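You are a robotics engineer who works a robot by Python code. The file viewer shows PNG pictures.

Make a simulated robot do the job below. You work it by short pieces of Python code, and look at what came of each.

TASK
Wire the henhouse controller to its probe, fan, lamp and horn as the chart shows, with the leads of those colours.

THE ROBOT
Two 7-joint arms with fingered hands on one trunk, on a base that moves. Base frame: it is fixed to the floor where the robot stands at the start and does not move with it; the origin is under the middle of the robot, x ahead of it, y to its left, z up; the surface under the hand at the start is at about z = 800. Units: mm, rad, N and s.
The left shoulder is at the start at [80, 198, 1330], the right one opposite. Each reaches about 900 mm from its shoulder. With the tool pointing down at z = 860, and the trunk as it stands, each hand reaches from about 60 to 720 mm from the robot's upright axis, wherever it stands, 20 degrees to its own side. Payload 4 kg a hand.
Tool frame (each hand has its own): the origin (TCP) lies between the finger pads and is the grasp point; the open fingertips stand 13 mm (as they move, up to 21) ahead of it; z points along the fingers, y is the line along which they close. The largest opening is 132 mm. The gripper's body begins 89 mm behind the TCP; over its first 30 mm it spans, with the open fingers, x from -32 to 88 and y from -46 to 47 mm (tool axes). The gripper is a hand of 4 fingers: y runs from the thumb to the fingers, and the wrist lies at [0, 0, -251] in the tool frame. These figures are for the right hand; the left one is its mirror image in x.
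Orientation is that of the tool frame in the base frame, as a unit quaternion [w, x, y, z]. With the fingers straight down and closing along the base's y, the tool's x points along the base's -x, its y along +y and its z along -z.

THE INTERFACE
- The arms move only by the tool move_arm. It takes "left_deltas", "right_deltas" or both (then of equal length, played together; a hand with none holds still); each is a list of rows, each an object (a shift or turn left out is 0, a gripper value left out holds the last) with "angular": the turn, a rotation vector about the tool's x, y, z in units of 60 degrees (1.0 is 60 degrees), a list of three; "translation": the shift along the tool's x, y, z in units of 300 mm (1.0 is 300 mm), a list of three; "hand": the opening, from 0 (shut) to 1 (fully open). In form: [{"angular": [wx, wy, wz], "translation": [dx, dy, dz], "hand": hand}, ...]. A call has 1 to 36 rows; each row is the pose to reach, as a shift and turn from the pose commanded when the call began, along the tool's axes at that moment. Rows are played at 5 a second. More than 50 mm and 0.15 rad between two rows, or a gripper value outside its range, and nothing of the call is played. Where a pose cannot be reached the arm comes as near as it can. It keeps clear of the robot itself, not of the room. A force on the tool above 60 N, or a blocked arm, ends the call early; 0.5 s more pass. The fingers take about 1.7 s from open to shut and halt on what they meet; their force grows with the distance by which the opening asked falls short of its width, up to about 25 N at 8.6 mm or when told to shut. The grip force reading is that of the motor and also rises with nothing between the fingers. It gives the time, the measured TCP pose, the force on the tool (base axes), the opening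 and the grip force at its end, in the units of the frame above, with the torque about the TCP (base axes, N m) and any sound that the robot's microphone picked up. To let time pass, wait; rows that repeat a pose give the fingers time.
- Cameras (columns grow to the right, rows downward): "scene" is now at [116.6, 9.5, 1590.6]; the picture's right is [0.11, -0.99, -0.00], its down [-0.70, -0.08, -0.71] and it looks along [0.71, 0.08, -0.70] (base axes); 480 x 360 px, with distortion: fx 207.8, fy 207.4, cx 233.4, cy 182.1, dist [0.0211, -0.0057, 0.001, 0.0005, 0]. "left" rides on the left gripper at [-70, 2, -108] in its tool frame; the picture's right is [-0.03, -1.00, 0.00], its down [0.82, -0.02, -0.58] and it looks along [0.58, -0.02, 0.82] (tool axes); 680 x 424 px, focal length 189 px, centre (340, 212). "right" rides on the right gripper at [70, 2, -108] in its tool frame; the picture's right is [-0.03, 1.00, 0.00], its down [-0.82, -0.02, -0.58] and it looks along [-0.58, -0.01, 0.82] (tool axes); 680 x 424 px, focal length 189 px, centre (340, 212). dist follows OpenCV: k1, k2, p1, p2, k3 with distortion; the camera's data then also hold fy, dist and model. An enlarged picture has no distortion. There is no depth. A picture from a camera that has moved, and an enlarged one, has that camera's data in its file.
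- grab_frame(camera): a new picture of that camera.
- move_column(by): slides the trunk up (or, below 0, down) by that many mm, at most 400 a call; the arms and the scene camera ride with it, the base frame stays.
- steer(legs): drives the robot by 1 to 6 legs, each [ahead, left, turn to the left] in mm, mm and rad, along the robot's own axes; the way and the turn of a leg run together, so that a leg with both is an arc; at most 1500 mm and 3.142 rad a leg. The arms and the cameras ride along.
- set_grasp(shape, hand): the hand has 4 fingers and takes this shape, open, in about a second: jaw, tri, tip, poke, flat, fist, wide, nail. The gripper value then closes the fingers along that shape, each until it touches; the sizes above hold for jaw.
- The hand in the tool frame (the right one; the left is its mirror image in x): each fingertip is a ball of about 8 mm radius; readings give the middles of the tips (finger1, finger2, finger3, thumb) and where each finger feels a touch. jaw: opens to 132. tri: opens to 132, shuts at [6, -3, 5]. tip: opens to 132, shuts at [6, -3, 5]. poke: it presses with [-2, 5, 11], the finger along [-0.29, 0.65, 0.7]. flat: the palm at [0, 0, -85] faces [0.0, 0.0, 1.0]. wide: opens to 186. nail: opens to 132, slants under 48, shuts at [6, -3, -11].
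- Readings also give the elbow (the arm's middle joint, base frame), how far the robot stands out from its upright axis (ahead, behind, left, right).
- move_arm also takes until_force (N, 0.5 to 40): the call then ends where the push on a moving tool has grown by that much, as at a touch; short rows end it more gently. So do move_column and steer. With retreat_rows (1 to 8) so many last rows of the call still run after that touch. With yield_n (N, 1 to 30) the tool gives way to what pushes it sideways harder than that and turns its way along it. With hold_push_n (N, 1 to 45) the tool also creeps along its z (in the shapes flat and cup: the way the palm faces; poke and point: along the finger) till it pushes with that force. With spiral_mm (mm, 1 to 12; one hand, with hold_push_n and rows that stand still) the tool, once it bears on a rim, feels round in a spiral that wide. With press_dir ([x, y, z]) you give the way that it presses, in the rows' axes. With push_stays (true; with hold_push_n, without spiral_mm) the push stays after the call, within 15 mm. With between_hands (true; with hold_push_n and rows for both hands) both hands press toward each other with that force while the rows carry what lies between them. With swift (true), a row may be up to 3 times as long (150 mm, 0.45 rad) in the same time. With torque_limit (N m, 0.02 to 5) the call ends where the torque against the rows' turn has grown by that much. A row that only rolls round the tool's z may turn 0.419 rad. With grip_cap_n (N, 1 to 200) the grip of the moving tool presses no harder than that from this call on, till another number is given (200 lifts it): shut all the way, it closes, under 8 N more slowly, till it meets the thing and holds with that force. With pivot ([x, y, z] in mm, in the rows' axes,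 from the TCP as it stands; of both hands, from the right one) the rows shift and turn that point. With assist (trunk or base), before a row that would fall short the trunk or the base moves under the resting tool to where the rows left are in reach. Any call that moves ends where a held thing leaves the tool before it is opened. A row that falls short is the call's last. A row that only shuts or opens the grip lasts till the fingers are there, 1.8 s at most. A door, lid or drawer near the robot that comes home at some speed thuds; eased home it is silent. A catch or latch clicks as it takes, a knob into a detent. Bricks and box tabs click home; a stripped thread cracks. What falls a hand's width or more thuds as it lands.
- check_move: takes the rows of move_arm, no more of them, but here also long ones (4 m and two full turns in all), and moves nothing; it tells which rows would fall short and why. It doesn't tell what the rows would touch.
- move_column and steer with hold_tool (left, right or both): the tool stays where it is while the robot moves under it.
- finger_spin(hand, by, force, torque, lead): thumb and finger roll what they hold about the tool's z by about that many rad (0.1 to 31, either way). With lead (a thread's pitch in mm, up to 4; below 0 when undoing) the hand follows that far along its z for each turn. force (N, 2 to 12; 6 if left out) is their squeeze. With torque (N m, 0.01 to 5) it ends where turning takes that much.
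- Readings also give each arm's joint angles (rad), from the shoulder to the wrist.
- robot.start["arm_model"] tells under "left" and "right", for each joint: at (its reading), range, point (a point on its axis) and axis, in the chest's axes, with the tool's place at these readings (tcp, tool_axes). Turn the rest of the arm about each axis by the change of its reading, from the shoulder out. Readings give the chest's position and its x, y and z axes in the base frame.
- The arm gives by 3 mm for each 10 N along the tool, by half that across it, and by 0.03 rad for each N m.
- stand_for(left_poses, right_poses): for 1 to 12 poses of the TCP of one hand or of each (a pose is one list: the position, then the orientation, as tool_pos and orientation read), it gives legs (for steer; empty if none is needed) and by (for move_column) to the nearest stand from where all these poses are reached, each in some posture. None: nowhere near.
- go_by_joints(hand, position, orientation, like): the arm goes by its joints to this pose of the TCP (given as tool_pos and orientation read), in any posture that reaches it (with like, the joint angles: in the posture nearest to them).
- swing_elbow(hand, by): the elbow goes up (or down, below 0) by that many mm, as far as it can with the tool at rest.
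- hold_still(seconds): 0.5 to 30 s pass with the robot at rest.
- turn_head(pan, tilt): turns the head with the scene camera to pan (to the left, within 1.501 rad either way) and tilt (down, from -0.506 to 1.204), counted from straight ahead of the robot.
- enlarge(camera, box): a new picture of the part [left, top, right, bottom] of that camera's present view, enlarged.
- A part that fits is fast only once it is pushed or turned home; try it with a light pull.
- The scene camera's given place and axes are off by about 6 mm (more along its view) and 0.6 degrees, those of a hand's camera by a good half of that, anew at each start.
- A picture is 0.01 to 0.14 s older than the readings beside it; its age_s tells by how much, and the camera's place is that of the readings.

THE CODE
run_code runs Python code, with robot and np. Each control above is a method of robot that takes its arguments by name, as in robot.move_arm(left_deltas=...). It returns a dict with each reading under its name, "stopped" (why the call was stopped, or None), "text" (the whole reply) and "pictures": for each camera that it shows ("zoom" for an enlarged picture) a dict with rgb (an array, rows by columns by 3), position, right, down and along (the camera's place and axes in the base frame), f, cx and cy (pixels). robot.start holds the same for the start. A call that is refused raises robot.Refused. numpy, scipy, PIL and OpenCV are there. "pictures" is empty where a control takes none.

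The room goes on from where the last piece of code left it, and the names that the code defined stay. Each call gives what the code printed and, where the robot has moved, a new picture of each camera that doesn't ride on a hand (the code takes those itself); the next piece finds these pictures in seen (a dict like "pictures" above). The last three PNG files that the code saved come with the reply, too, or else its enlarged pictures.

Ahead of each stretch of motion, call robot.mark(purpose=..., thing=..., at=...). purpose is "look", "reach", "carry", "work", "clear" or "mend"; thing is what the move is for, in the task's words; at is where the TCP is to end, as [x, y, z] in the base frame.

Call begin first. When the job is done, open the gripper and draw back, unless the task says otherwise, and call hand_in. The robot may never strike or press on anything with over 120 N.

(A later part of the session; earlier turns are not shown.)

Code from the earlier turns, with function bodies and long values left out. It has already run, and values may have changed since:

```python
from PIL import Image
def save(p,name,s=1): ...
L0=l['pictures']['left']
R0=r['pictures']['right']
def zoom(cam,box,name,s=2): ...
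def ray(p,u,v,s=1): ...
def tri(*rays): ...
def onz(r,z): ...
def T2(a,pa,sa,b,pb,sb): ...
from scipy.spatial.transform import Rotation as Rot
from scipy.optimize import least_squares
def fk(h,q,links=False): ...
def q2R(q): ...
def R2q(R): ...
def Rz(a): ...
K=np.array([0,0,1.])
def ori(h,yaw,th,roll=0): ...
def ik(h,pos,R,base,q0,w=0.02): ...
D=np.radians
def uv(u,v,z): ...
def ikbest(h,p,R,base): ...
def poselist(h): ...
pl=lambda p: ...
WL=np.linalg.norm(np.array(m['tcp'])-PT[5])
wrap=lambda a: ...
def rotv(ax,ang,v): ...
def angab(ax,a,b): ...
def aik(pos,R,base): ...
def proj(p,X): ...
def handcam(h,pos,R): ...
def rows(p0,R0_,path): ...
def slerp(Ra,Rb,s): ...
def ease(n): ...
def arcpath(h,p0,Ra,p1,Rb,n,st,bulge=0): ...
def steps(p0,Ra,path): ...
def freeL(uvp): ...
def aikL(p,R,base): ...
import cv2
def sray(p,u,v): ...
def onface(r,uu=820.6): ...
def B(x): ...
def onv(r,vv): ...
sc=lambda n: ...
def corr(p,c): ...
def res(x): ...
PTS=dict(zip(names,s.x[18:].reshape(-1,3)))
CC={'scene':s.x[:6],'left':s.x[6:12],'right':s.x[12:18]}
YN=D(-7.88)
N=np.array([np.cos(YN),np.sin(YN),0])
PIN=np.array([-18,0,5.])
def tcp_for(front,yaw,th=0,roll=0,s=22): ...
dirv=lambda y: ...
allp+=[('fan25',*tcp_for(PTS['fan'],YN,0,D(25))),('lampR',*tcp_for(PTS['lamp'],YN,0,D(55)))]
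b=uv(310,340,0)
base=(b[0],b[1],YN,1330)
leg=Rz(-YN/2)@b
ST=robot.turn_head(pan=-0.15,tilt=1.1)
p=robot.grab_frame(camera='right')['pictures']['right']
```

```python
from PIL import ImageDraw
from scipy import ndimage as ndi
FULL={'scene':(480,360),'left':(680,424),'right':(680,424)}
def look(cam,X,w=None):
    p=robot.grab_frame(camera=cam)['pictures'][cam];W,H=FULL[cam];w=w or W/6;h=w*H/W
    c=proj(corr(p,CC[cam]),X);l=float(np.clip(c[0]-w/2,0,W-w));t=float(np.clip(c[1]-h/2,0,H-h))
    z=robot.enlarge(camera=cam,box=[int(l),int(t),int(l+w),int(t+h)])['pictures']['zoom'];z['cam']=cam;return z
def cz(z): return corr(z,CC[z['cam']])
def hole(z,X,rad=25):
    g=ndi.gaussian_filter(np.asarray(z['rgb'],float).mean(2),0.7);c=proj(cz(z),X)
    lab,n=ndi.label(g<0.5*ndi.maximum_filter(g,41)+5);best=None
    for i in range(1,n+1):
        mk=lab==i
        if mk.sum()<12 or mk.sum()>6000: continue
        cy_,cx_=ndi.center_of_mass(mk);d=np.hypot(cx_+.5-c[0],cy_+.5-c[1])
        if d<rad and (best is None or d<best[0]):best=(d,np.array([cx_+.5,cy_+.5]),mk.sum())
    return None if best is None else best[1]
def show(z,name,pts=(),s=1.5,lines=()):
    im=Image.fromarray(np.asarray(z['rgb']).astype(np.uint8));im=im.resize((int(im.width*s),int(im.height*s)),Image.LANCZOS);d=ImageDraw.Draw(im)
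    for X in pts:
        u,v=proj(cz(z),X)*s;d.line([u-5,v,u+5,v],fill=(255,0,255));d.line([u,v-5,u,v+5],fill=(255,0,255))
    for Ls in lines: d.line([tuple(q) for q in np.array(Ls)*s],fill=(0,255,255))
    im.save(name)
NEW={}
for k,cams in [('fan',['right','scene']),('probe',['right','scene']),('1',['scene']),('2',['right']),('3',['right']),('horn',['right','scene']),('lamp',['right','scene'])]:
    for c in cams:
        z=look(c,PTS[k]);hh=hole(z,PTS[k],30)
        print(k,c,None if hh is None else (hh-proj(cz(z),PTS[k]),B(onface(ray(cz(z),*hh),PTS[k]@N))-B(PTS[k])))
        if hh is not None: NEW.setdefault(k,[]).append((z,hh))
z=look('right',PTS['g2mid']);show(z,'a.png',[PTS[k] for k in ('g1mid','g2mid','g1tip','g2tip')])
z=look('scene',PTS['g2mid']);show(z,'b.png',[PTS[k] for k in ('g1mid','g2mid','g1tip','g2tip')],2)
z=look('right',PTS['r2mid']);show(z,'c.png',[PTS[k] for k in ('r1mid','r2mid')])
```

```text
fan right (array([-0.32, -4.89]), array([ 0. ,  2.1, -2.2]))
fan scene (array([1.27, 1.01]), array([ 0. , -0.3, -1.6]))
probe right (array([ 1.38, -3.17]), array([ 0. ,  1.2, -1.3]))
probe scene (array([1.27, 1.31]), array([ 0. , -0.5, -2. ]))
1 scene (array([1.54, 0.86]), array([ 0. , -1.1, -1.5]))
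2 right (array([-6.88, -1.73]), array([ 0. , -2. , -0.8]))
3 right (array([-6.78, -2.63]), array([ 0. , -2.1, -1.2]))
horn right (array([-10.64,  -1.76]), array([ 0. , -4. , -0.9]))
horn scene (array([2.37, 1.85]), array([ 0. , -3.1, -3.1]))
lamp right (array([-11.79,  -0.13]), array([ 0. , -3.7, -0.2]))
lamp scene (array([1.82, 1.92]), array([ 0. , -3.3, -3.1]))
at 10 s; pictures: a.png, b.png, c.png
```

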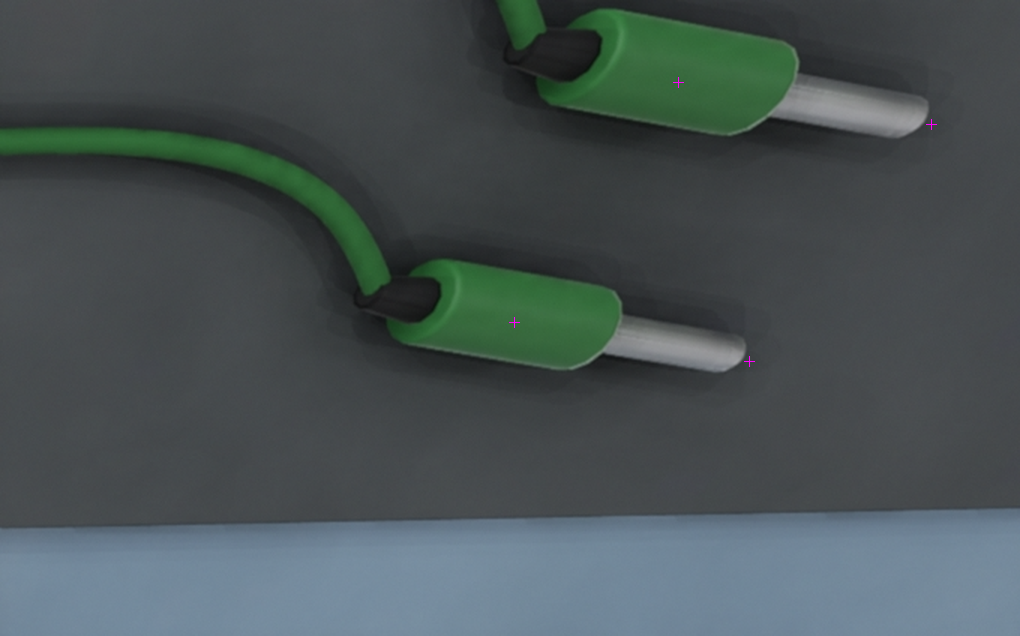

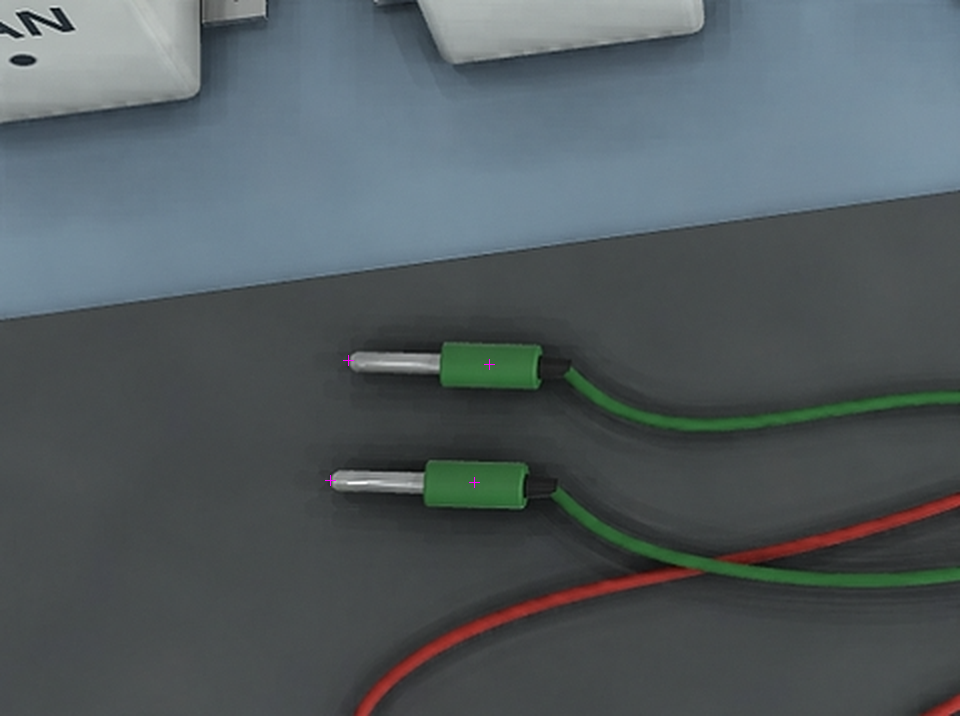

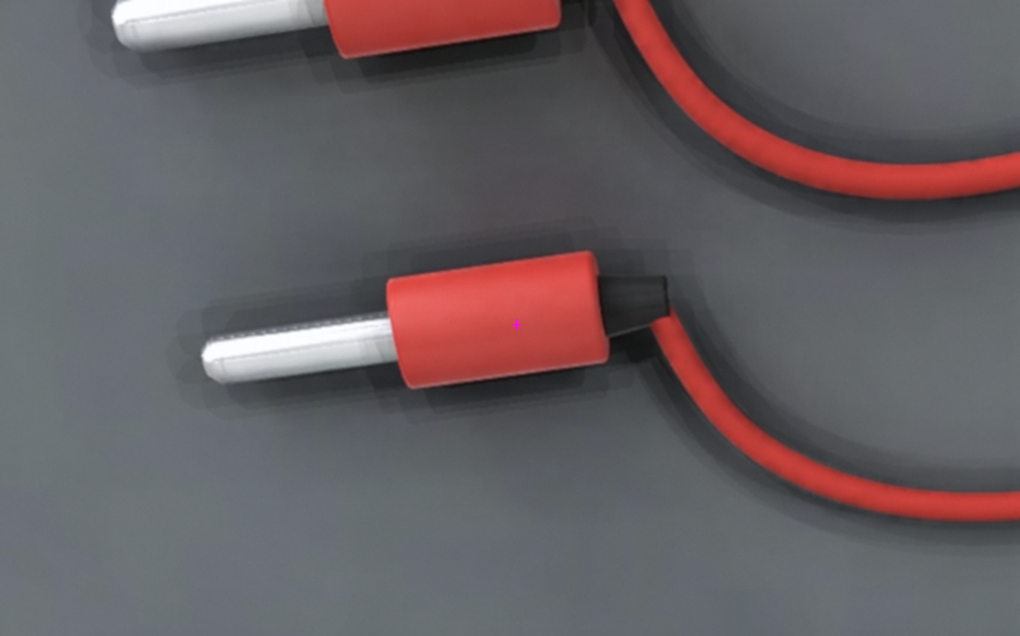

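```python
from scipy.spatial import ConvexHull
DIM=dict(rb=7.2,Lb=30,rp=3.2,Lp=29.5)
ANG=np.linspace(0,2*np.pi,40,endpoint=False)
def ring(c,d,r):
    e1=np.cross(d,K);e1/=np.linalg.norm(e1);e2=np.cross(d,e1);return c+r*(np.outer(np.cos(ANG),e1)+np.outer(np.sin(ANG),e2))
def pmodel(mid,d,dm=None):
    dm=dm or DIM;h=dm['Lb']/2;rb=dm['rb'];rp=dm['rp']
    body=np.vstack([ring(mid+d*h,d,rb-.6),ring(mid+d*(h-.6),d,rb),ring(mid-d*(h-.6),d,rb),ring(mid-d*h,d,rb-.6)])
    pin=np.vstack([ring(mid+d*h,d,rp),ring(mid+d*(h+dm['Lp']-2),d,rp),ring(mid+d*(h+dm['Lp']),d,rp*.5)])
    return body,pin
def hull(p,X): q=proj(p,X);H=ConvexHull(q);return H.equations,q[np.r_[H.vertices,H.vertices[0]]]
def sd(eq,P): return (P@eq[:,:2].T+eq[:,2]).max(1)
def chroma(z,col):
    I=np.asarray(z['rgb'],float);r,g,b=I[...,0],I[...,1],I[...,2]
    return {'g':g-(r+b)/2,'r':r-(g+b)/2,'b':b-(r+g)/2,'y':(r+g)/2-b}[col]
def contour(mk):
    cs,_=cv2.findContours(mk.astype(np.uint8),cv2.RETR_EXTERNAL,cv2.CHAIN_APPROX_NONE);return (max(cs,key=len)[:,0,:]+.5)/3
def up(a): return cv2.resize(ndi.gaussian_filter(a,0.6).astype(np.float32),None,fx=3,fy=3,interpolation=cv2.INTER_CUBIC)
def bodypts(z,col,mid,thr=0.35):
    p=cz(z);c=proj(p,mid);sc_=p['f']/((mid-p['position'])@p['along']);ch=up(chroma(z,col))
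    yy,xx=np.mgrid[:ch.shape[0],:ch.shape[1]];near=np.hypot(xx/3-c[0],yy/3-c[1])<12*sc_
    hi=np.percentile(ch[near],85);lo=np.percentile(ch,30);mk=(ch>lo+thr*(hi-lo)).astype(np.uint8)
    k=int(5.5*sc_*3)|1;core=cv2.morphologyEx(mk,cv2.MORPH_OPEN,cv2.getStructuringElement(cv2.MORPH_ELLIPSE,(k,k)))
    lab,n=ndi.label(core);i=np.bincount(lab[near],minlength=n+1)[1:].argmax()+1
    k2=int(2.5*sc_*3)|1;return contour(cv2.dilate((lab==i).astype(np.uint8),np.ones((k2,k2),np.uint8))&mk)[::4]
def pinpts(z,mid,d):
    p=cz(z);I=np.asarray(z['rgb'],float);g=up(I.min(2));sc_=p['f']/((mid-p['position'])@p['along'])
    eq,_=hull(p,pmodel(mid,d)[1]);yy,xx=np.mgrid[:g.shape[0]:1,:g.shape[1]:1]
    reg=np.zeros(g.shape,np.uint8);cv2.fillConvexPoly(reg,(_*3).astype(np.int32),1);k=int(8*sc_*3)|1;big=cv2.dilate(reg,np.ones((k,k),np.uint8))>0
    lo=np.percentile(g[big&(reg==0)],50);hi=np.percentile(g[reg>0],70);return contour((g>lo+0.3*(hi-lo))&big)[::4]
def dvec(y,p=0): return np.array([np.cos(y)*np.cos(p),np.sin(y)*np.cos(p),np.sin(p)])
def fitplug(zs,col,mid,yaw,zmat=807.2,dims=False,usepin=True,zw=1.0):
    x=np.r_[mid,yaw,[DIM[k] for k in DIM]];BP=[bodypts(z,col,np.array(mid)) for z in zs]
    for it in range(2):
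        PP=[pinpts(z,x[:3],dvec(x[3])) if usepin and it else None for z in zs]
        def f(x):
            dm=dict(zip(DIM,x[4:]));b,pn=pmodel(x[:3],dvec(x[3]),dm);r=[]
            for z,bp,pp in zip(zs,BP,PP):
                p=cz(z);r.append(sd(hull(p,b)[0],bp))
                if pp is not None:r.append(sd(hull(p,pn)[0],pp))
            return np.r_[np.concatenate(r),np.repeat((x[2]-zmat)*zw,200),np.repeat((x[4:]-list(DIM.values()))*(0.01 if dims else 3),100)]
        for fs in (6,1.0): x=least_squares(f,x,loss='cauchy',f_scale=fs,x_scale=[1,1,1,.02,1,1,1,1]).x
    return x
def showplug(z,name,mid,d,s=1.5,pts=()):
    show(z,name,pts,s,[hull(cz(z),X)[1] for X in pmodel(np.array(mid),d)])
for k,y in [('r2',-90),('b2',90),('y2',90),('g2',73)]:
    z=look('right',PTS[k+'mid']);x=fitplug([z],k[0],PTS[k+'mid'],D(y),dims=True,zw=5);print(k,x[:3]-PTS[k+'mid'],np.degrees(x[3]),x[4:]);showplug(z,k+'.png',x[:3],dvec(x[3]))
z=look('scene',PTS['g2mid']);x=fitplug([z],'g',PTS['g2mid'],D(73),dims=True,zw=5);print(x[:3]-PTS['g2mid'],np.degrees(x[3]),x[4:])
```

```text
r2 [-0.87 -2.51 -0.15] -92.08782848642076 [ 7.08 29.82  2.88 29.67]
b2 [-0.88 -2.65  0.02] 90.19862336249811 [ 7.02 27.62  3.   31.61]
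y2 [-0.68 -1.49 -0.2 ] 87.98760847812649 [ 7.03 29.85  2.87 29.11]
g2 [-1.15 -0.72  0.04] 71.45163854696673 [ 6.95 26.51  2.96 29.95]
[-0.59 -0.22  0.04] 71.48395207921014 [ 6.8  29.71  2.89 29.83]
at 10 s; pictures: b2.png, y2.png, g2.png
```

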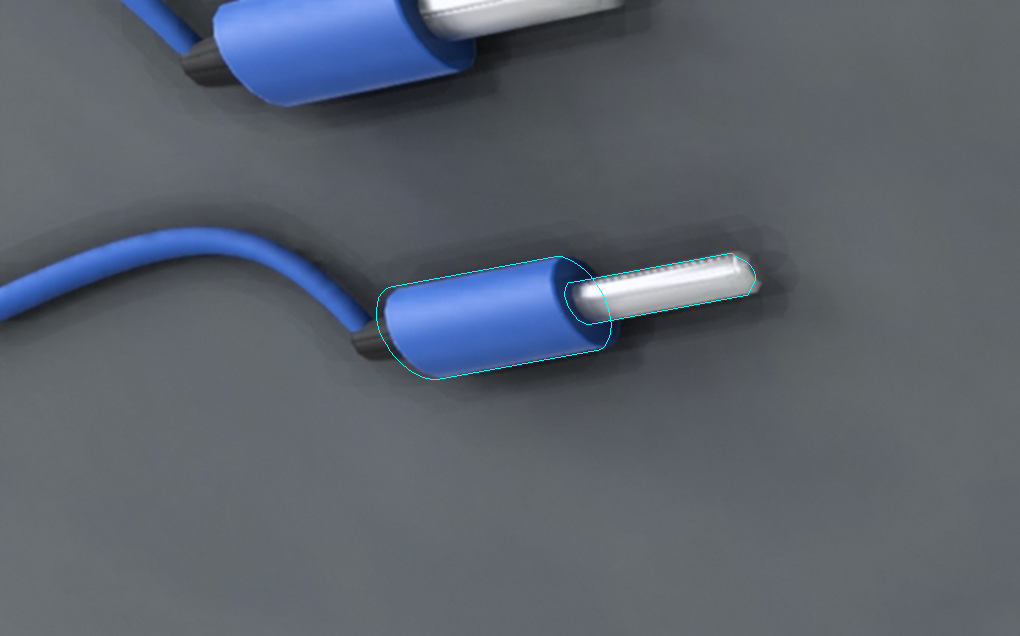

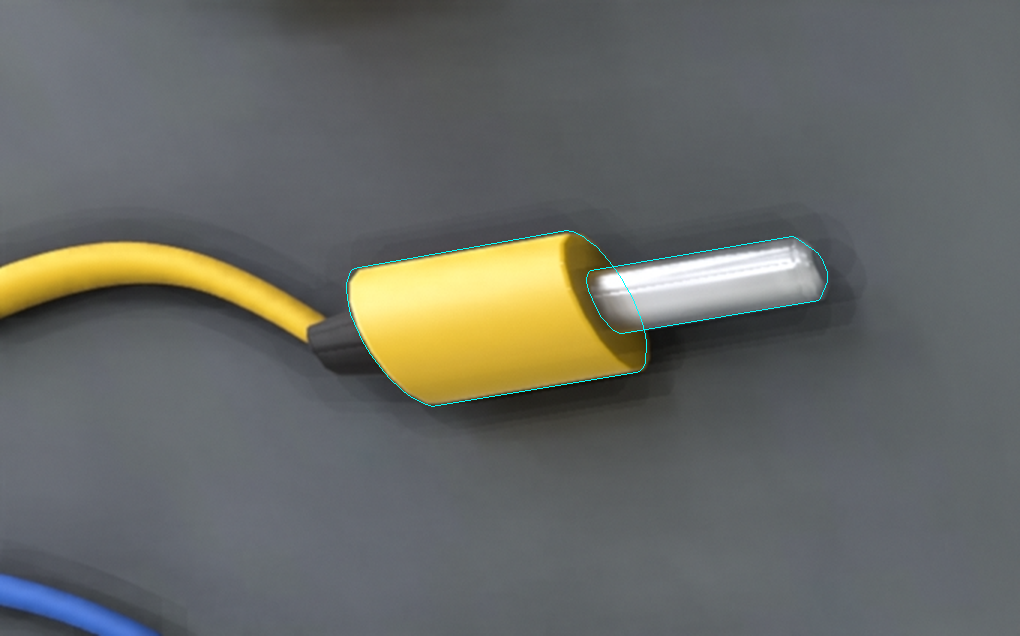

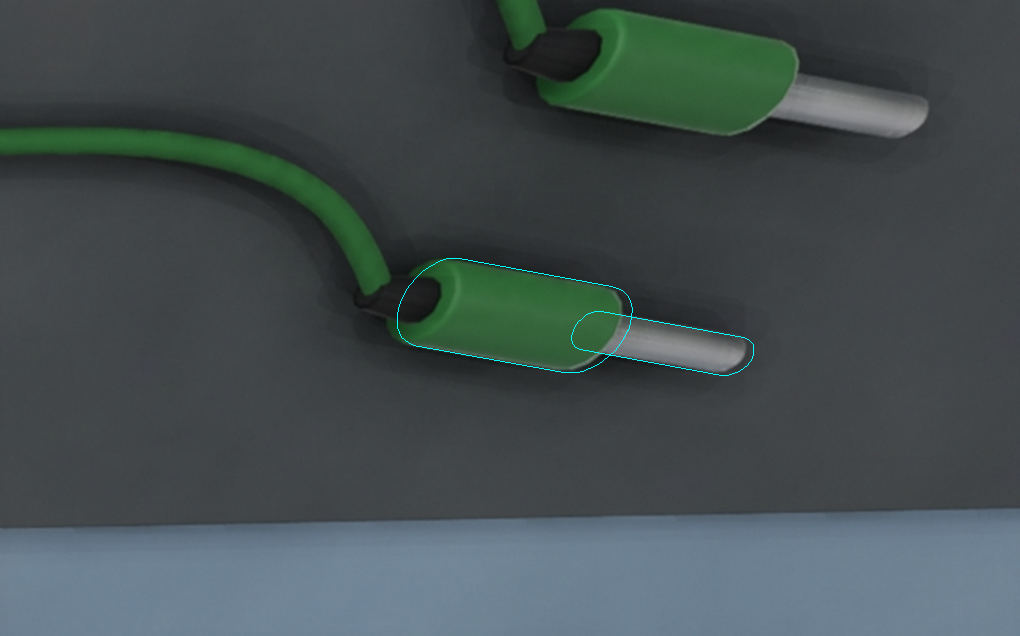

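```python
DIM=dict(rb=7.0,Lb=30,rp=2.95,Lp=29.8)
_bp=bodypts
def bodypts(z,col,mid,thr=0.28):
    P=_bp(z,col,mid,thr);H=ConvexHull(P);return P[sd(H.equations,P)>-1.0]
def pose(st=None):
    st=st or ST;return np.array(st['right_tool_pos']),q2R(st['right_orientation'])
from math import comb
def bez(C,t): n=len(C)-1;return sum(comb(n,i)*(1-t)**(n-i)*t**i*np.array(C[i],float) for i in range(n+1))
def curve(p0,Ra,ctrl,Rb,hand=None,vmax=36,wmax=0.125,rot=(0,1),nmin=3,Rmid=None):
    C=[p0]+list(ctrl);T=np.linspace(0,1,400);P=np.array([bez(C,t) for t in T])
    w=np.clip((T-rot[0])/(rot[1]-rot[0]),0,1);w=w*w*(3-2*w)*.5+w*.5
    RR=lambda s: slerp(Ra,Rb,s) if Rmid is None else (slerp(Ra,Rmid,2*s) if s<.5 else slerp(Rmid,Rb,2*s-1))
    an=Rot.from_matrix(Ra.T@Rb).magnitude() if Rmid is None else 2*max(Rot.from_matrix(Ra.T@Rmid).magnitude(),Rot.from_matrix(Rb.T@Rmid).magnitude())
    c=np.r_[0,np.cumsum(np.maximum(np.linalg.norm(np.diff(P,axis=0),axis=1)/vmax,np.diff(w)*an/wmax)+1e-9)]
    n=max(nmin,int(np.ceil(c[-1]*1.12)));t=np.arange(1,n+1)/n;e=0.5*t+0.5*(3*t*t-2*t**3);ts=np.interp(e*c[-1],c,T)
    return [(bez(C,t),RR(np.interp(t,T,w)),hand) for t in ts]
def brief(r):
    p,R=pose(r);print('t',r['t'],'stopped',r['stopped'],'tcp',p,'uvz',B(p),'F',r['right_ft_force'],'T',r['right_wrist_torque'],'w',r['right_width'],'gf',r['right_gripper_force'])
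    keep=[l for l in r['text'].split('\n') if not l.startswith(('t:','left','right_tool','right_ori','right_ft','right_wr','right_wi','right_gr','right_sh','right_el','trunk','robot x','stands','chest','head','right joints allow'))];print('\n'.join(keep))
def play(path,org=None,check=True,**kw):
    global ST
    org=org or pose();rw=rows(*org,path)
    if check:
        ck=robot.check_move(right_deltas=rw)['text']
        if 'fall short' in ck: print(ck);raise RuntimeError('short')
    ST=robot.move_arm(right_deltas=rw,**kw);brief(ST);return ST
HO=lambda w:(w+0.8)/132
def plugfit(k,cams=('right',),yaw=None,mid=None):
    mid=PTS[k+'mid'] if mid is None else np.array(mid,float);yaw=YAW[k] if yaw is None else yaw
    zs=[look(c,mid) for c in cams];x=fitplug(zs,k[0],mid,yaw,zmat=ZP,zw=5);print(k,x[:3],x[:3]-mid,'yaw',np.degrees(x[3]))
    for z in zs:showplug(z,'fit_'+z['cam']+'.png',x[:3],dvec(x[3]))
    PTS[k+'mid']=x[:3];YAW[k]=x[3];return x
ZP=807.1;YAW=dict(g1=D(72),g2=D(71.5),r1=D(-92),r2=D(-92),y1=D(88),y2=D(88),b1=D(90),b2=D(90))
x=plugfit('g2',('scene','right'))
def pickpose(k,s=22,side=0):
    d=dvec(YAW[k]);p,R=tcp_for(PTS[k+'mid']+15*d,YAW[k],s=s);return p+side*np.cross(K,d)+K*1.0,R
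pp,Rp=pickpose('g2',side=-1.2);p0,Ra=pose()
path=curve(p0,Ra,[pp+K*130,pp+K*32],Rp,HO(22),rot=(0,.85));print(len(path),steps(p0,Ra,path))
robot.mark(purpose='reach',thing='green lead, first plug',at=pp.tolist())
play(path)
z=look('right',PTS['g2mid'],170);showplug(z,'a.png',PTS['g2mid'],dvec(YAW['g2']))
```

```text
g2 [748.17 346.25 807.1 ] [-1.58 -2.2  -0.06] yaw 71.48103304196778
14 (np.float64(28.828228103899605), 0.1360159257038692)
t 12.9 stopped None tcp [743.7 325.6 844. ] uvz [692.  424.5 844. ] F [-0.8, -0.4, -0.3] T [0.03, 0.0, 0.02] w 21.8 gf 0.1
right_fingertips: [[18.1, 20.3, 5.2], [-17.1, 18.8, 4.8], [-17.6, -19.1, 5.4], [17.9, -18.5, 5.9]]
right_joint angles: [-0.737, -0.246, 1.007, 0.998, 2.37, 2.194, 0.162]
at 13 s; pictures: scene, fit_scene.png, fit_right.png, a.png
```

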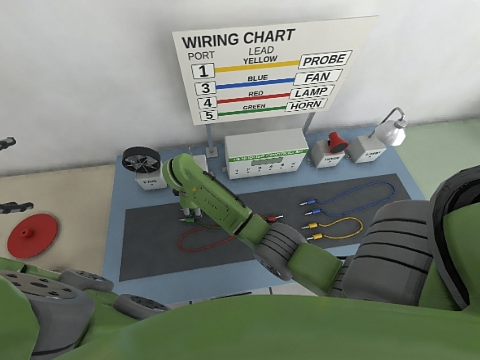

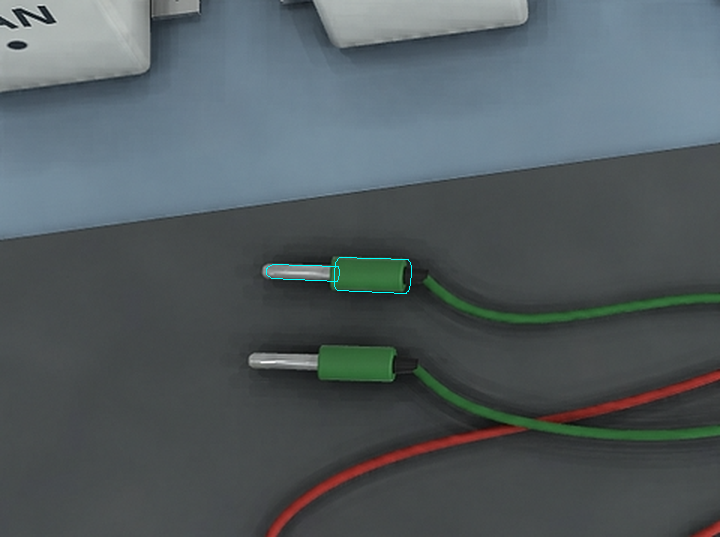

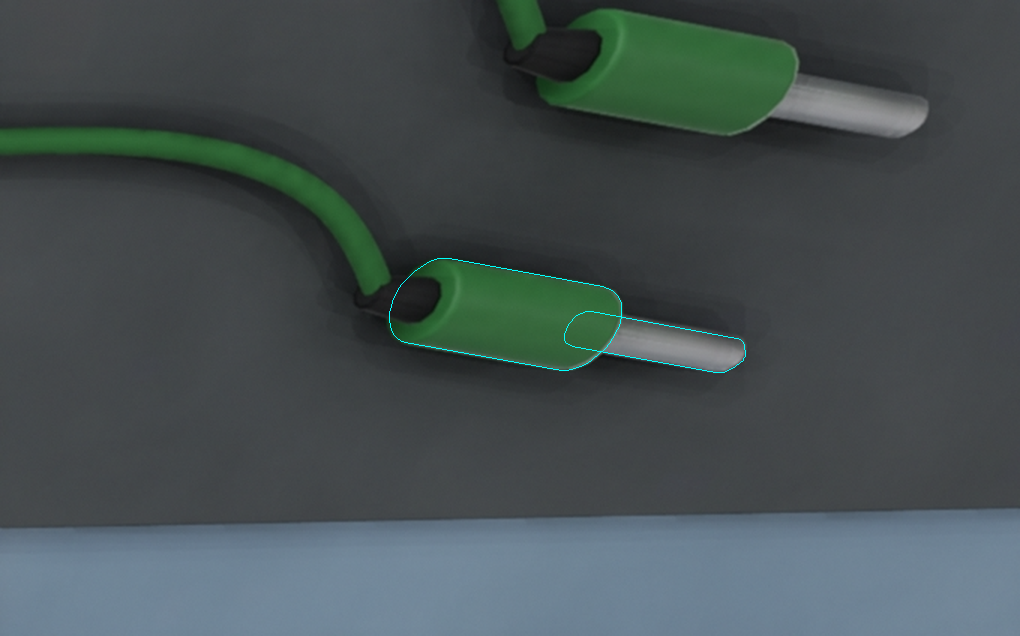

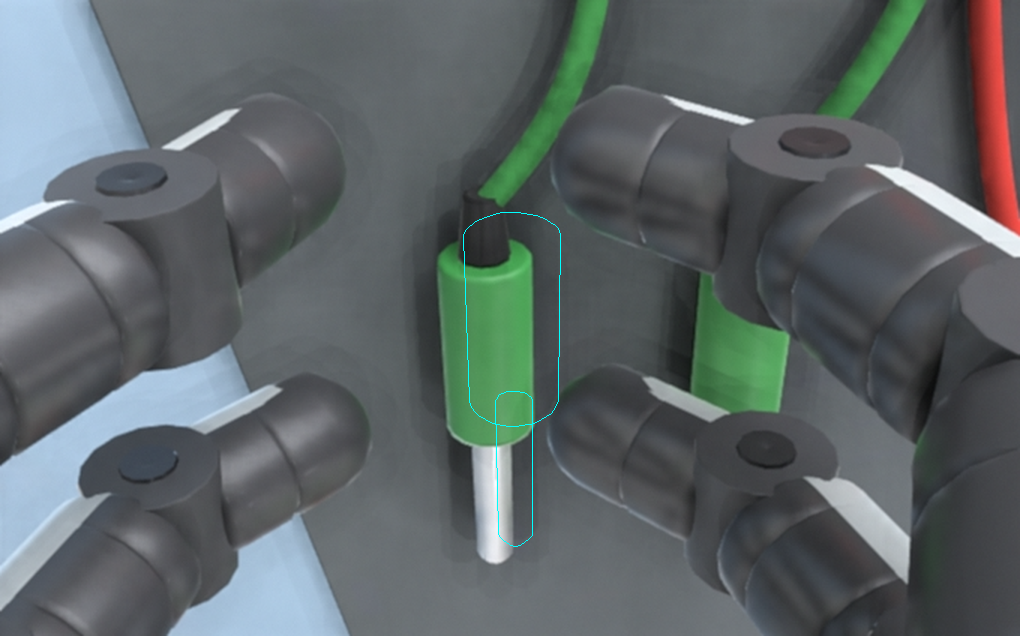

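```python
def tipcircles(z,tips,st=None,r=8):
    p,R=pose(st);c=cz(z);out=[]
    for t in tips:
        X=p+R@np.array(t);d=X-c['position'];d/=np.linalg.norm(d);e1=np.cross(d,c['right']);e1/=np.linalg.norm(e1);e2=np.cross(d,e1)
        out.append(proj(c,X+r*(np.outer(np.cos(np.r_[ANG,0]),e1)+np.outer(np.sin(np.r_[ANG,0]),e2))))
    return out
zA=z;stA=ST
tips=[[18,19,5],[-18,19,5],[-18,-19,5],[18,-19,5]]
show(z,'a.png',[],1.5,tipcircles(z,tips))
p,R=pose();print(R.T@(z['position']-p),R.T@(cz(z)['position']-p),R.T@z['along'],R.T@cz(z)['along'],R.T@z['right'], ST['right_orientation'])
print(z['f'],z['cx'],z['cy'])
```

```text
[  69.95   -0.38 -108.  ] [  69.6    -1.54 -108.85] [-0.58 -0.02  0.82] [-0.58 -0.02  0.81] [-0.03  1.    0.  ] [0.0, -0.583, 0.812, 0.0]
754.9 312.0 264.0
at 13 s; pictures: a.png
```

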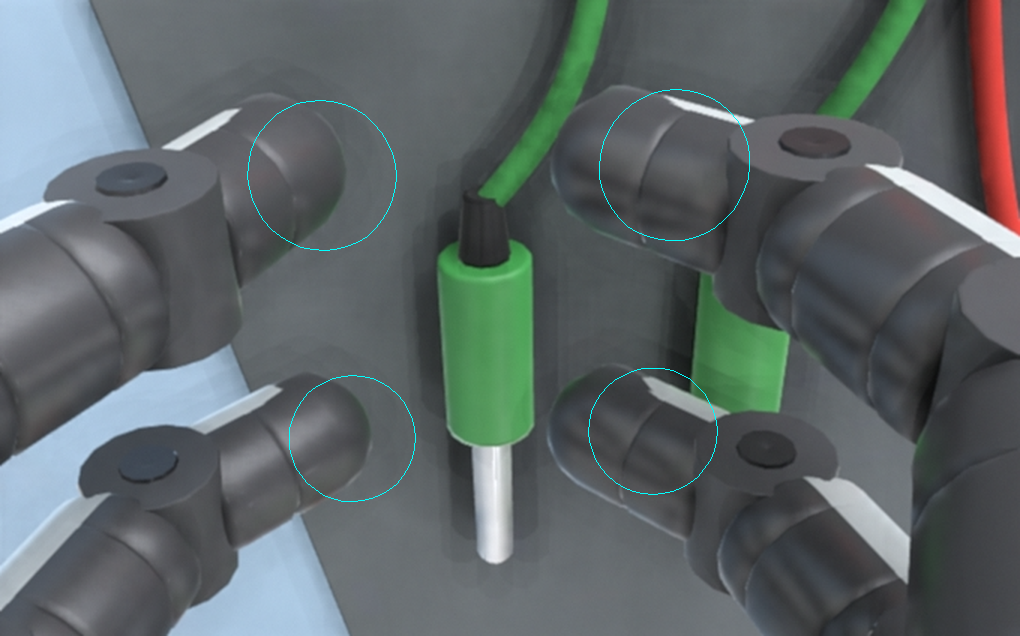

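```python
g=robot.grab_frame(camera='right');print([k for k in g],g['text'])
p0s=np.array(robot.start['right_tool_pos']);R0s=q2R(robot.start['right_orientation'])
A_=lambda p:np.column_stack([p['right'],p['down'],p['along']])
CT=R0s.T@(R0['position']-p0s);CR=R0s.T@A_(R0);print(CT,CR.round(4).tolist())
pp_=g['pictures']['right'];Rn=A_(pp_)@CR.T;print(pp_['position']-Rn@CT,pose()[0],Rot.from_matrix(pose()[1].T@Rn).as_rotvec(degrees=True),pp+K*32)
print(robot.check_move(right_deltas=[{}])['text'])
```

```text
['stopped', 'text', 'taken', 'pictures'] taken
[  68.4    1.8 -108.3] [[-0.0258, -0.8172, -0.5757], [0.9997, -0.0214, -0.0145], [-0.0005, -0.5759, 0.8175]]
[745.61 323.58 843.86] [743.7 325.6 844. ] [ 0.07 -0.13  0.11] [741.37 322.16 845.1 ]
every row is in reach
right fingertips at the last pose, as now bent (base frame): [[719.0, 313.0, 840.0], [731.0, 347.0, 840.0], [767.0, 335.0, 840.0], [755.0, 301.0, 839.0]]
at 13 s; pictures: scene
```

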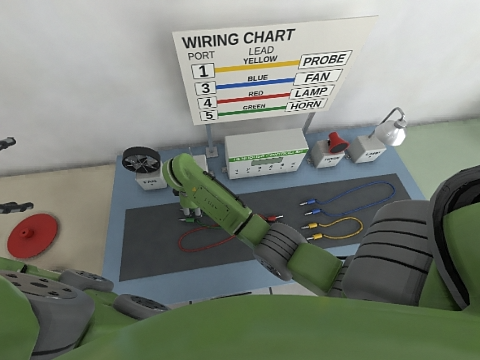

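```python
ST=robot.hold_still(seconds=0.5);brief(ST);print(ST['robot x, y, heading'],ST['chest position'],ST['chest axes'])
g=robot.grab_frame(camera='right')['pictures']['right'];p,R=pose();print(g['position'],R.T@(g['position']-p),Rot.from_matrix(R.T@A_(g)@CR.T).as_rotvec(degrees=True))
z=look('right',PTS['g2mid'],170);show(z,'a.png',[],1.5,tipcircles(z,tips))
T,A=fk('right',ST['right_joint angles']);print(np.array(ST['chest position'])+np.array(ST['chest axes']).T@T)
```

```text
t 13.4 stopped None tcp [743.6 325.3 844.2] uvz [692.  424.2 844.2] F [0.0, -0.4, 0.1] T [0.01, 0.03, 0.01] w 21.8 gf 0.0
right_mean force: [0.02, -0.13, -0.07]
right_fingertips: [[18.1, 20.3, 5.2], [-17.1, 18.8, 4.8], [-17.6, -19.1, 5.4], [17.9, -18.5, 5.9]]
right_joint angles: [-0.737, -0.248, 1.009, 1.002, 2.37, 2.192, 0.162]
[352.5, 297.8, -0.131] [355.9, 299.4, 1332.0] [[0.9917, -0.1287, -0.0013], [0.1287, 0.9917, -0.0013], [0.0014, 0.0011, 1.0]]
[721.5 258.8 952.1] [  69.9    -0.64 -108.01] [ 0.05 -0.12  0.  ]
[743.55 326.06 843.8 ]
at 13 s; pictures: scene, a.png
```

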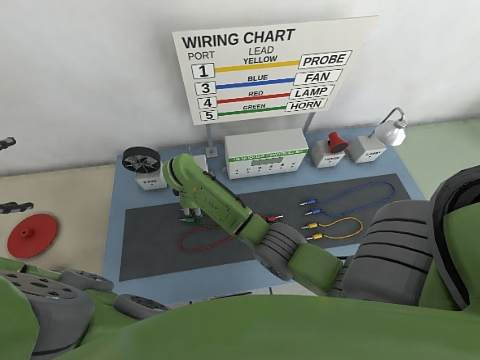

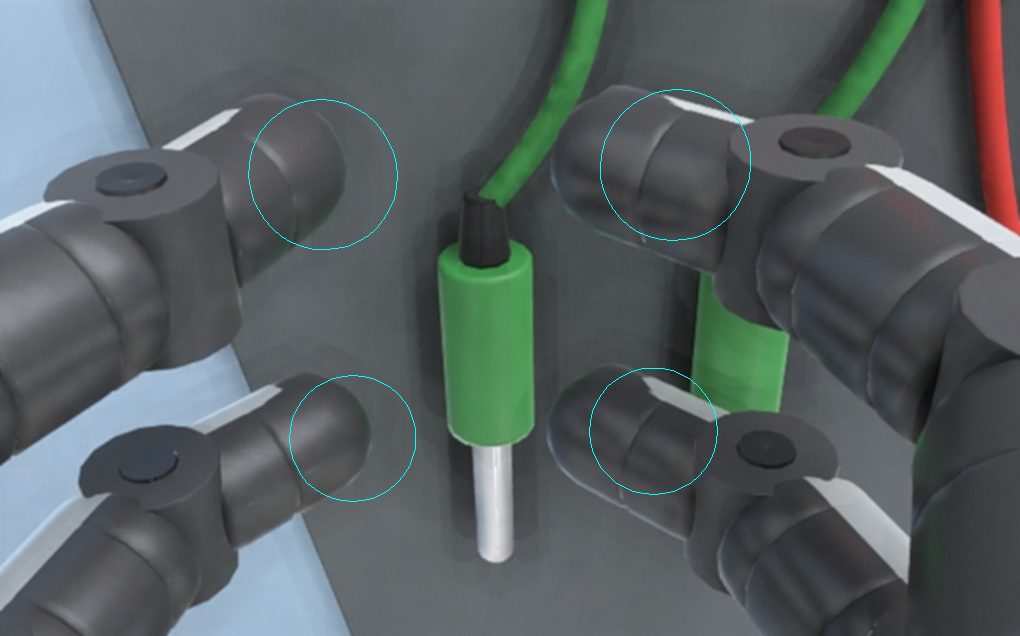

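```python
CRc=CR@Rot.from_rotvec(CC['right'][3:]).as_matrix();CTc=np.array([69,3.6,-107.5])
def toolcam(z,t=None):
    q=dict(z);q['position']=CTc if t is None else t;q['right'],q['down'],q['along']=CRc.T;return q
def balledge(z,tips,t):
    g=ndi.gaussian_filter(np.asarray(z['rgb'],float),(0.8,0.8,0));c=toolcam(z,t);E=[]
    for i,X in enumerate(tips):
        X=np.array(X,float);q=proj(c,X);rad=8*c['f']/((X-t)@c['along']);sg=1 if X[1]<0 else -1
        for a in np.radians(np.arange(-95,30,5)):
            e=np.array([sg*np.cos(a),np.sin(a)]);rr=np.arange(rad-7,rad+7,.25);P=q+np.outer(rr,e)-.5
            v=np.stack([ndi.map_coordinates(g[...,k],[P[:,1],P[:,0]],order=1) for k in range(3)],1)
            dv=np.linalg.norm(v[4:]-v[:-4],axis=1);j=dv.argmax();E.append((i,*(q+e*rr[j+2]),dv[j]))
    return np.array(E)
tips=np.array([[18,18.9,5],[-18,18.9,5],[-18,-18.9,5],[18,-18.9,5]])
for it in range(2):
    E=balledge(z,tips,CTc)
    def f(x):
        c=toolcam(z,x[:3]);r=[]
        for i,u,v,w in E:
            o,d=ray(c,u,v);r.append(np.linalg.norm(np.cross(tips[int(i)]-o,d))-x[3])
        return np.array(r)
    s=least_squares(f,np.r_[CTc,8],loss='cauchy',f_scale=.15);CTc=s.x[:3];print(s.x,np.median(abs(s.fun)))
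CMDR=[np.array([743.4,324.3,844.7]),Rp.copy()]
def cz(z):
    if z['cam']!='right': return corr(z,CC[z['cam']])
    p,R=z.setdefault('pose',(CMDR[0].copy(),CMDR[1].copy()));q=dict(z);q['position']=p+R@CTc;q['right'],q['down'],q['along']=(R@CRc).T;return q
def pose(st=None):
    if st is None: return CMDR[0].copy(),CMDR[1].copy()
    return np.array(st['right_tool_pos']),q2R(st['right_orientation'])
def look(cam,X,w=None):
    p=robot.grab_frame(camera=cam)['pictures'][cam];p['cam']=cam;W,H=FULL[cam];w=w or W/6;h=w*H/W
    c=proj(cz(p),X);l=float(np.clip(c[0]-w/2,0,W-w));t=float(np.clip(c[1]-h/2,0,H-h))
    z=robot.enlarge(camera=cam,box=[int(l),int(t),int(l+w),int(t+h)])['pictures']['zoom'];z['cam']=cam;cz(z);return z
def play(path,check=True,**kw):
    global ST
    rw=rows(*pose(),path)
    if check:
        ck=robot.check_move(right_deltas=rw)['text']
        if 'fall short' in ck: print(ck);raise RuntimeError('short')
    ST=robot.move_arm(right_deltas=rw,**kw);CMDR[0],CMDR[1]=np.array(path[-1][0]),path[-1][1].copy();brief(ST)
    print('meas-cmd',pose(ST)[0]-CMDR[0],Rot.from_matrix(CMDR[1].T@pose(ST)[1]).as_rotvec(degrees=True));return ST
z=look('right',PTS['g2mid'],170);show(z,'a.png',[],1.5,tipcircles(z,tips))
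x=plugfit('g2');x=plugfit('g2')
z=look('right',PTS['g2mid']);x2=fitplug([z],'g',x[:3],x[3],zw=0.001);print('free z',x2[:4])
```

```text
[  68.04    3.48 -107.94    7.63] 0.09019273224850943
[  67.74    3.46 -107.43    7.68] 0.09517705317714897
g2 [747.93 350.12 807.1 ] [-0.25  3.87 -0.  ] yaw 72.19384709536259
g2 [747.92 350.09 807.1 ] [-0.   -0.03 -0.  ] yaw 72.22370935798725
free z [748.48 351.77 804.68   1.26]
at 13 s; pictures: a.png, fit_right.png
```

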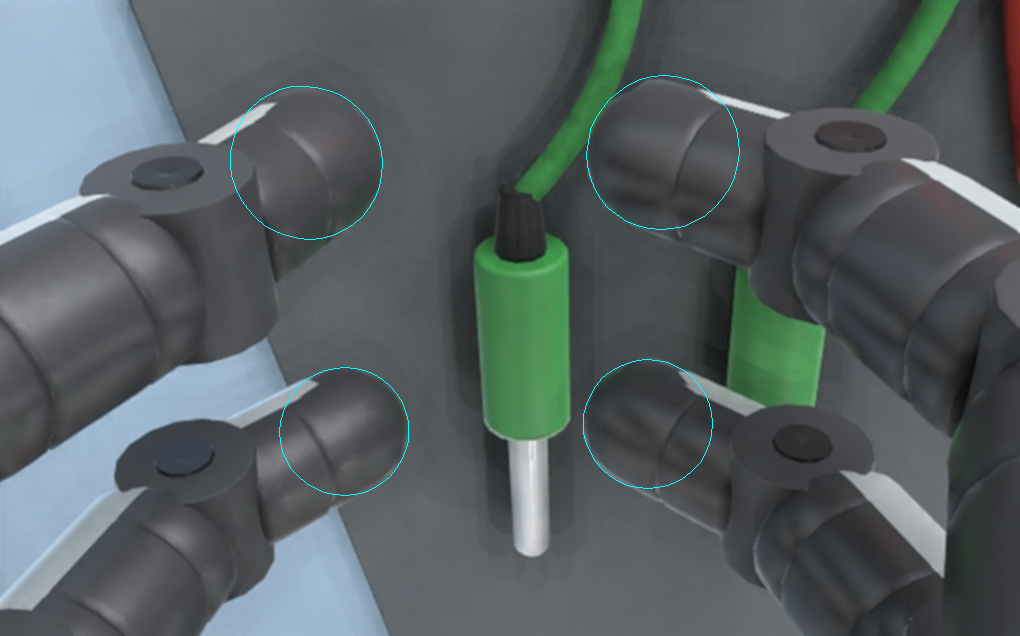

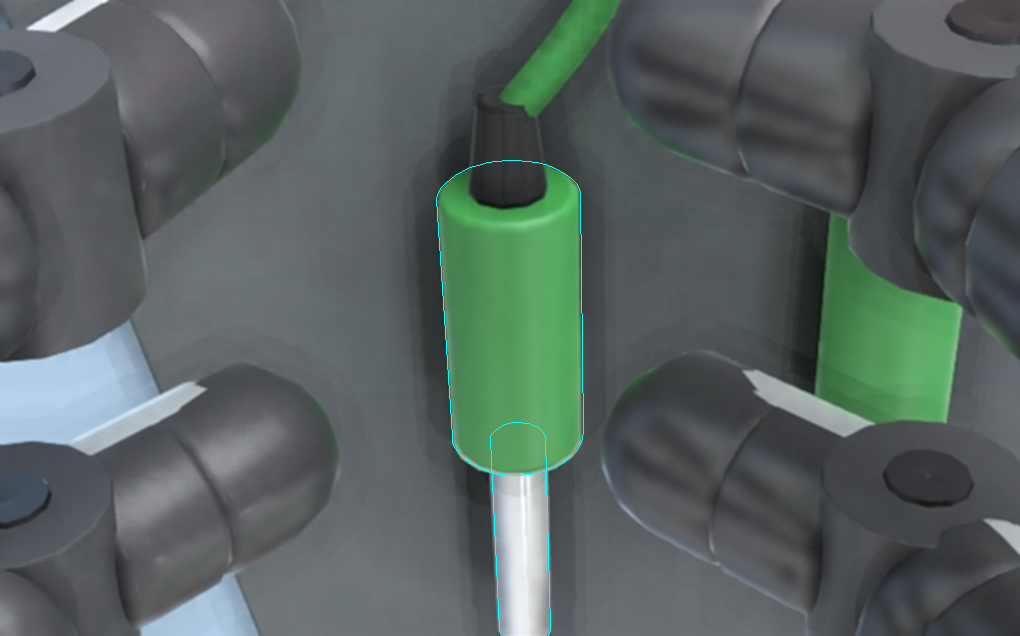

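```python
PTS['g2mid']=np.array([748.1,350.6,807.1])
pp,Rp=pickpose('g2',side=-0.8);print(pp)
path=[(pp+K*h,Rp,None) for h in (24,16,10,6,3,0,-2,-4)]
play(path,until_force=2.0)
CMDR[0]=np.array([pp[0],pp[1],ST['right_tool_pos'][2]])
print(robot.check_move(right_deltas=[{}])['text'])
z=look('right',PTS['g2mid'],170);showplug(z,'a.png',PTS['g2mid'],dvec(YAW['g2']))
z=look('left',PTS['g2mid']);show(z,'b.png')
```

```text
[741.23 326.55 813.1 ]
t 15.6 stopped stopped in row 7 (right hand): the force on the tool changed by as much as was asked; the commanded pose now lies on the row's line, as far along as the tool got tcp [742.2 327.  817.2] uvz [690.4 425.7 817.2] F [-0.3, -0.3, 1.8] T [-0.04, 0.05, 0.0] w 25.0 gf 0.1
right_fingertips: [[18.1, 20.3, 5.2], [-17.1, 18.8, 4.8], [-17.6, -19.1, 5.4], [17.9, -20.7, 5.3]]
right_joint angles: [-0.742, -0.22, 0.929, 0.995, 2.423, 2.103, 0.208]
stopped in row 7 (right hand): the force on the tool changed by as much as was asked; the commanded pose now lies on the row's line, as far along as the tool got
meas-cmd [0.97 0.45 8.1 ] [-0.07  0.09  0.2 ]
every row is in reach
right fingertips at the last pose, as now bent (base frame): [[717.0, 315.0, 812.0], [728.0, 349.0, 812.0], [764.0, 337.0, 812.0], [754.0, 303.0, 812.0]]
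at 16 s; pictures: scene, a.png, b.png
```

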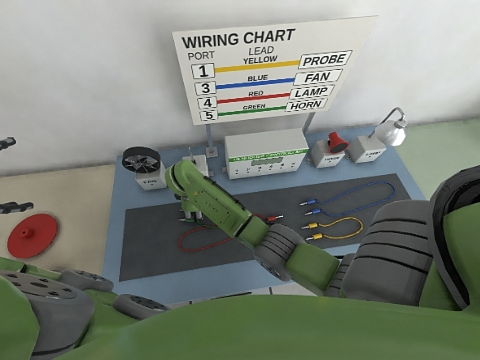

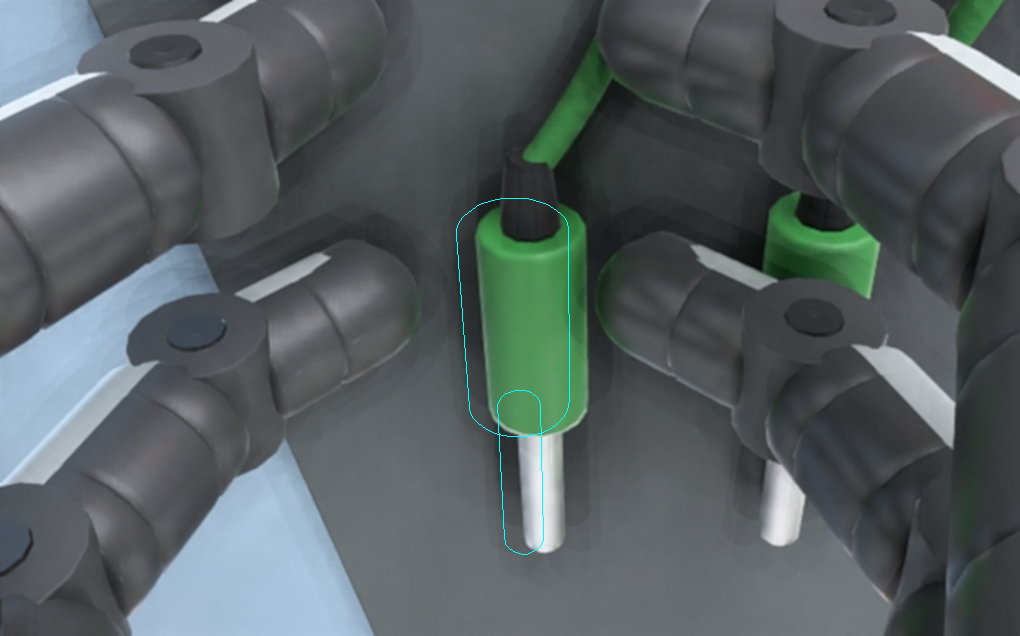

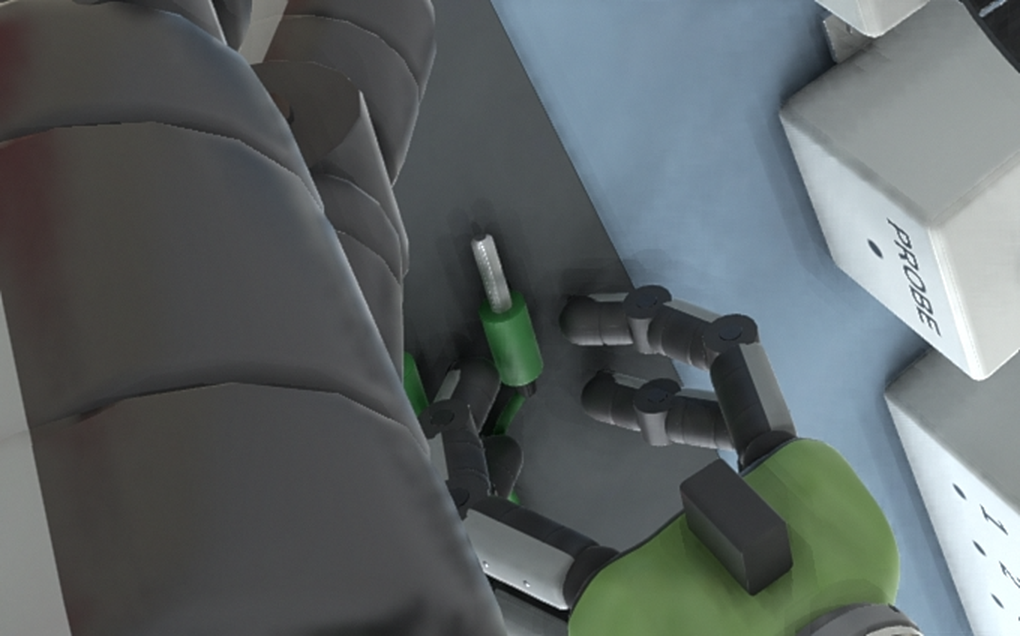

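```python
p,R=pose();z=look('right',p+R@np.array([-8,0,8]),170)
x2=fitplug([z],'g',PTS['g2mid']+[-2,0,0],YAW['g2'],zw=0.001);print('free z',x2[:4],'tool',R.T@(x2[:3]-p),np.degrees(x2[3]))
show(z,'a.png',[],1.5,tipcircles(z,tips,r=7.7)+[hull(cz(z),X)[1] for X in pmodel(x2[:3],dvec(x2[3]))])
z=look('scene',PTS['g2mid'],50);show(z,'b.png',[],2)
print(ST['text'])
```

```text
free z [746.26 353.15 805.25   1.28] tool [-26.87   3.33  11.95] 73.07056509139906
t: 15.6
left_tool_pos: [803.6, 683.0, 1149.9]
left_orientation: [0.235, -0.54, 0.749, -0.303]
left_ft_force: [-0.2, -0.2, -0.1]
left_wrist_torque: [0.02, -0.01, 0.01]
left_width: 131.9
left_gripper_force: 0.1
left_shape: jaw
left_fingertips: [[-18.0, 73.7, 5.5], [18.0, 73.8, 4.9], [18.0, -74.0, 5.1], [-17.7, -74.2, 4.6]]
left_joint angles: [1.093, -0.358, 1.269, 1.611, 2.796, 2.751, -1.894]
left_elbow: [513.0, 563.6, 1102.8]
right_tool_pos: [742.2, 327.0, 817.2]
right_orientation: [-0.001, -0.588, 0.809, 0.0]
right_ft_force: [-0.3, -0.3, 1.8]
right_wrist_torque: [-0.04, 0.05, 0.0]
right_width: 25.0
right_gripper_force: 0.1
right_shape: tip
right_fingertips: [[18.1, 20.3, 5.2], [-17.1, 18.8, 4.8], [-17.6, -19.1, 5.4], [17.9, -20.7, 5.3]]
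right_joint angles: [-0.742, -0.22, 0.929, 0.995, 2.423, 2.103, 0.208]
right_elbow: [488.6, 151.0, 1065.3]
right joints allow a turn about the tool's z of: [2.793, -3.316]
trunk travel left (down, up): [-743.0, 97.0]
robot x, y, heading: [352.5, 297.8, -0.131]
stands out: [467.0, 275.0, 549.0, 305.0]
chest position: [356.0, 299.3, 1332.0]
chest axes: [[0.9917, -0.1288, -0.0013], [0.1288, 0.9917, -0.0012], [0.0015, 0.001, 1.0]]
head pan, tilt: [-0.148, 1.098]
stopped in row 7 (right hand): the force on the tool changed by as much as was asked; the commanded pose now lies on the row's line, as far along as the tool got
at 16 s; pictures: a.png, b.png
```

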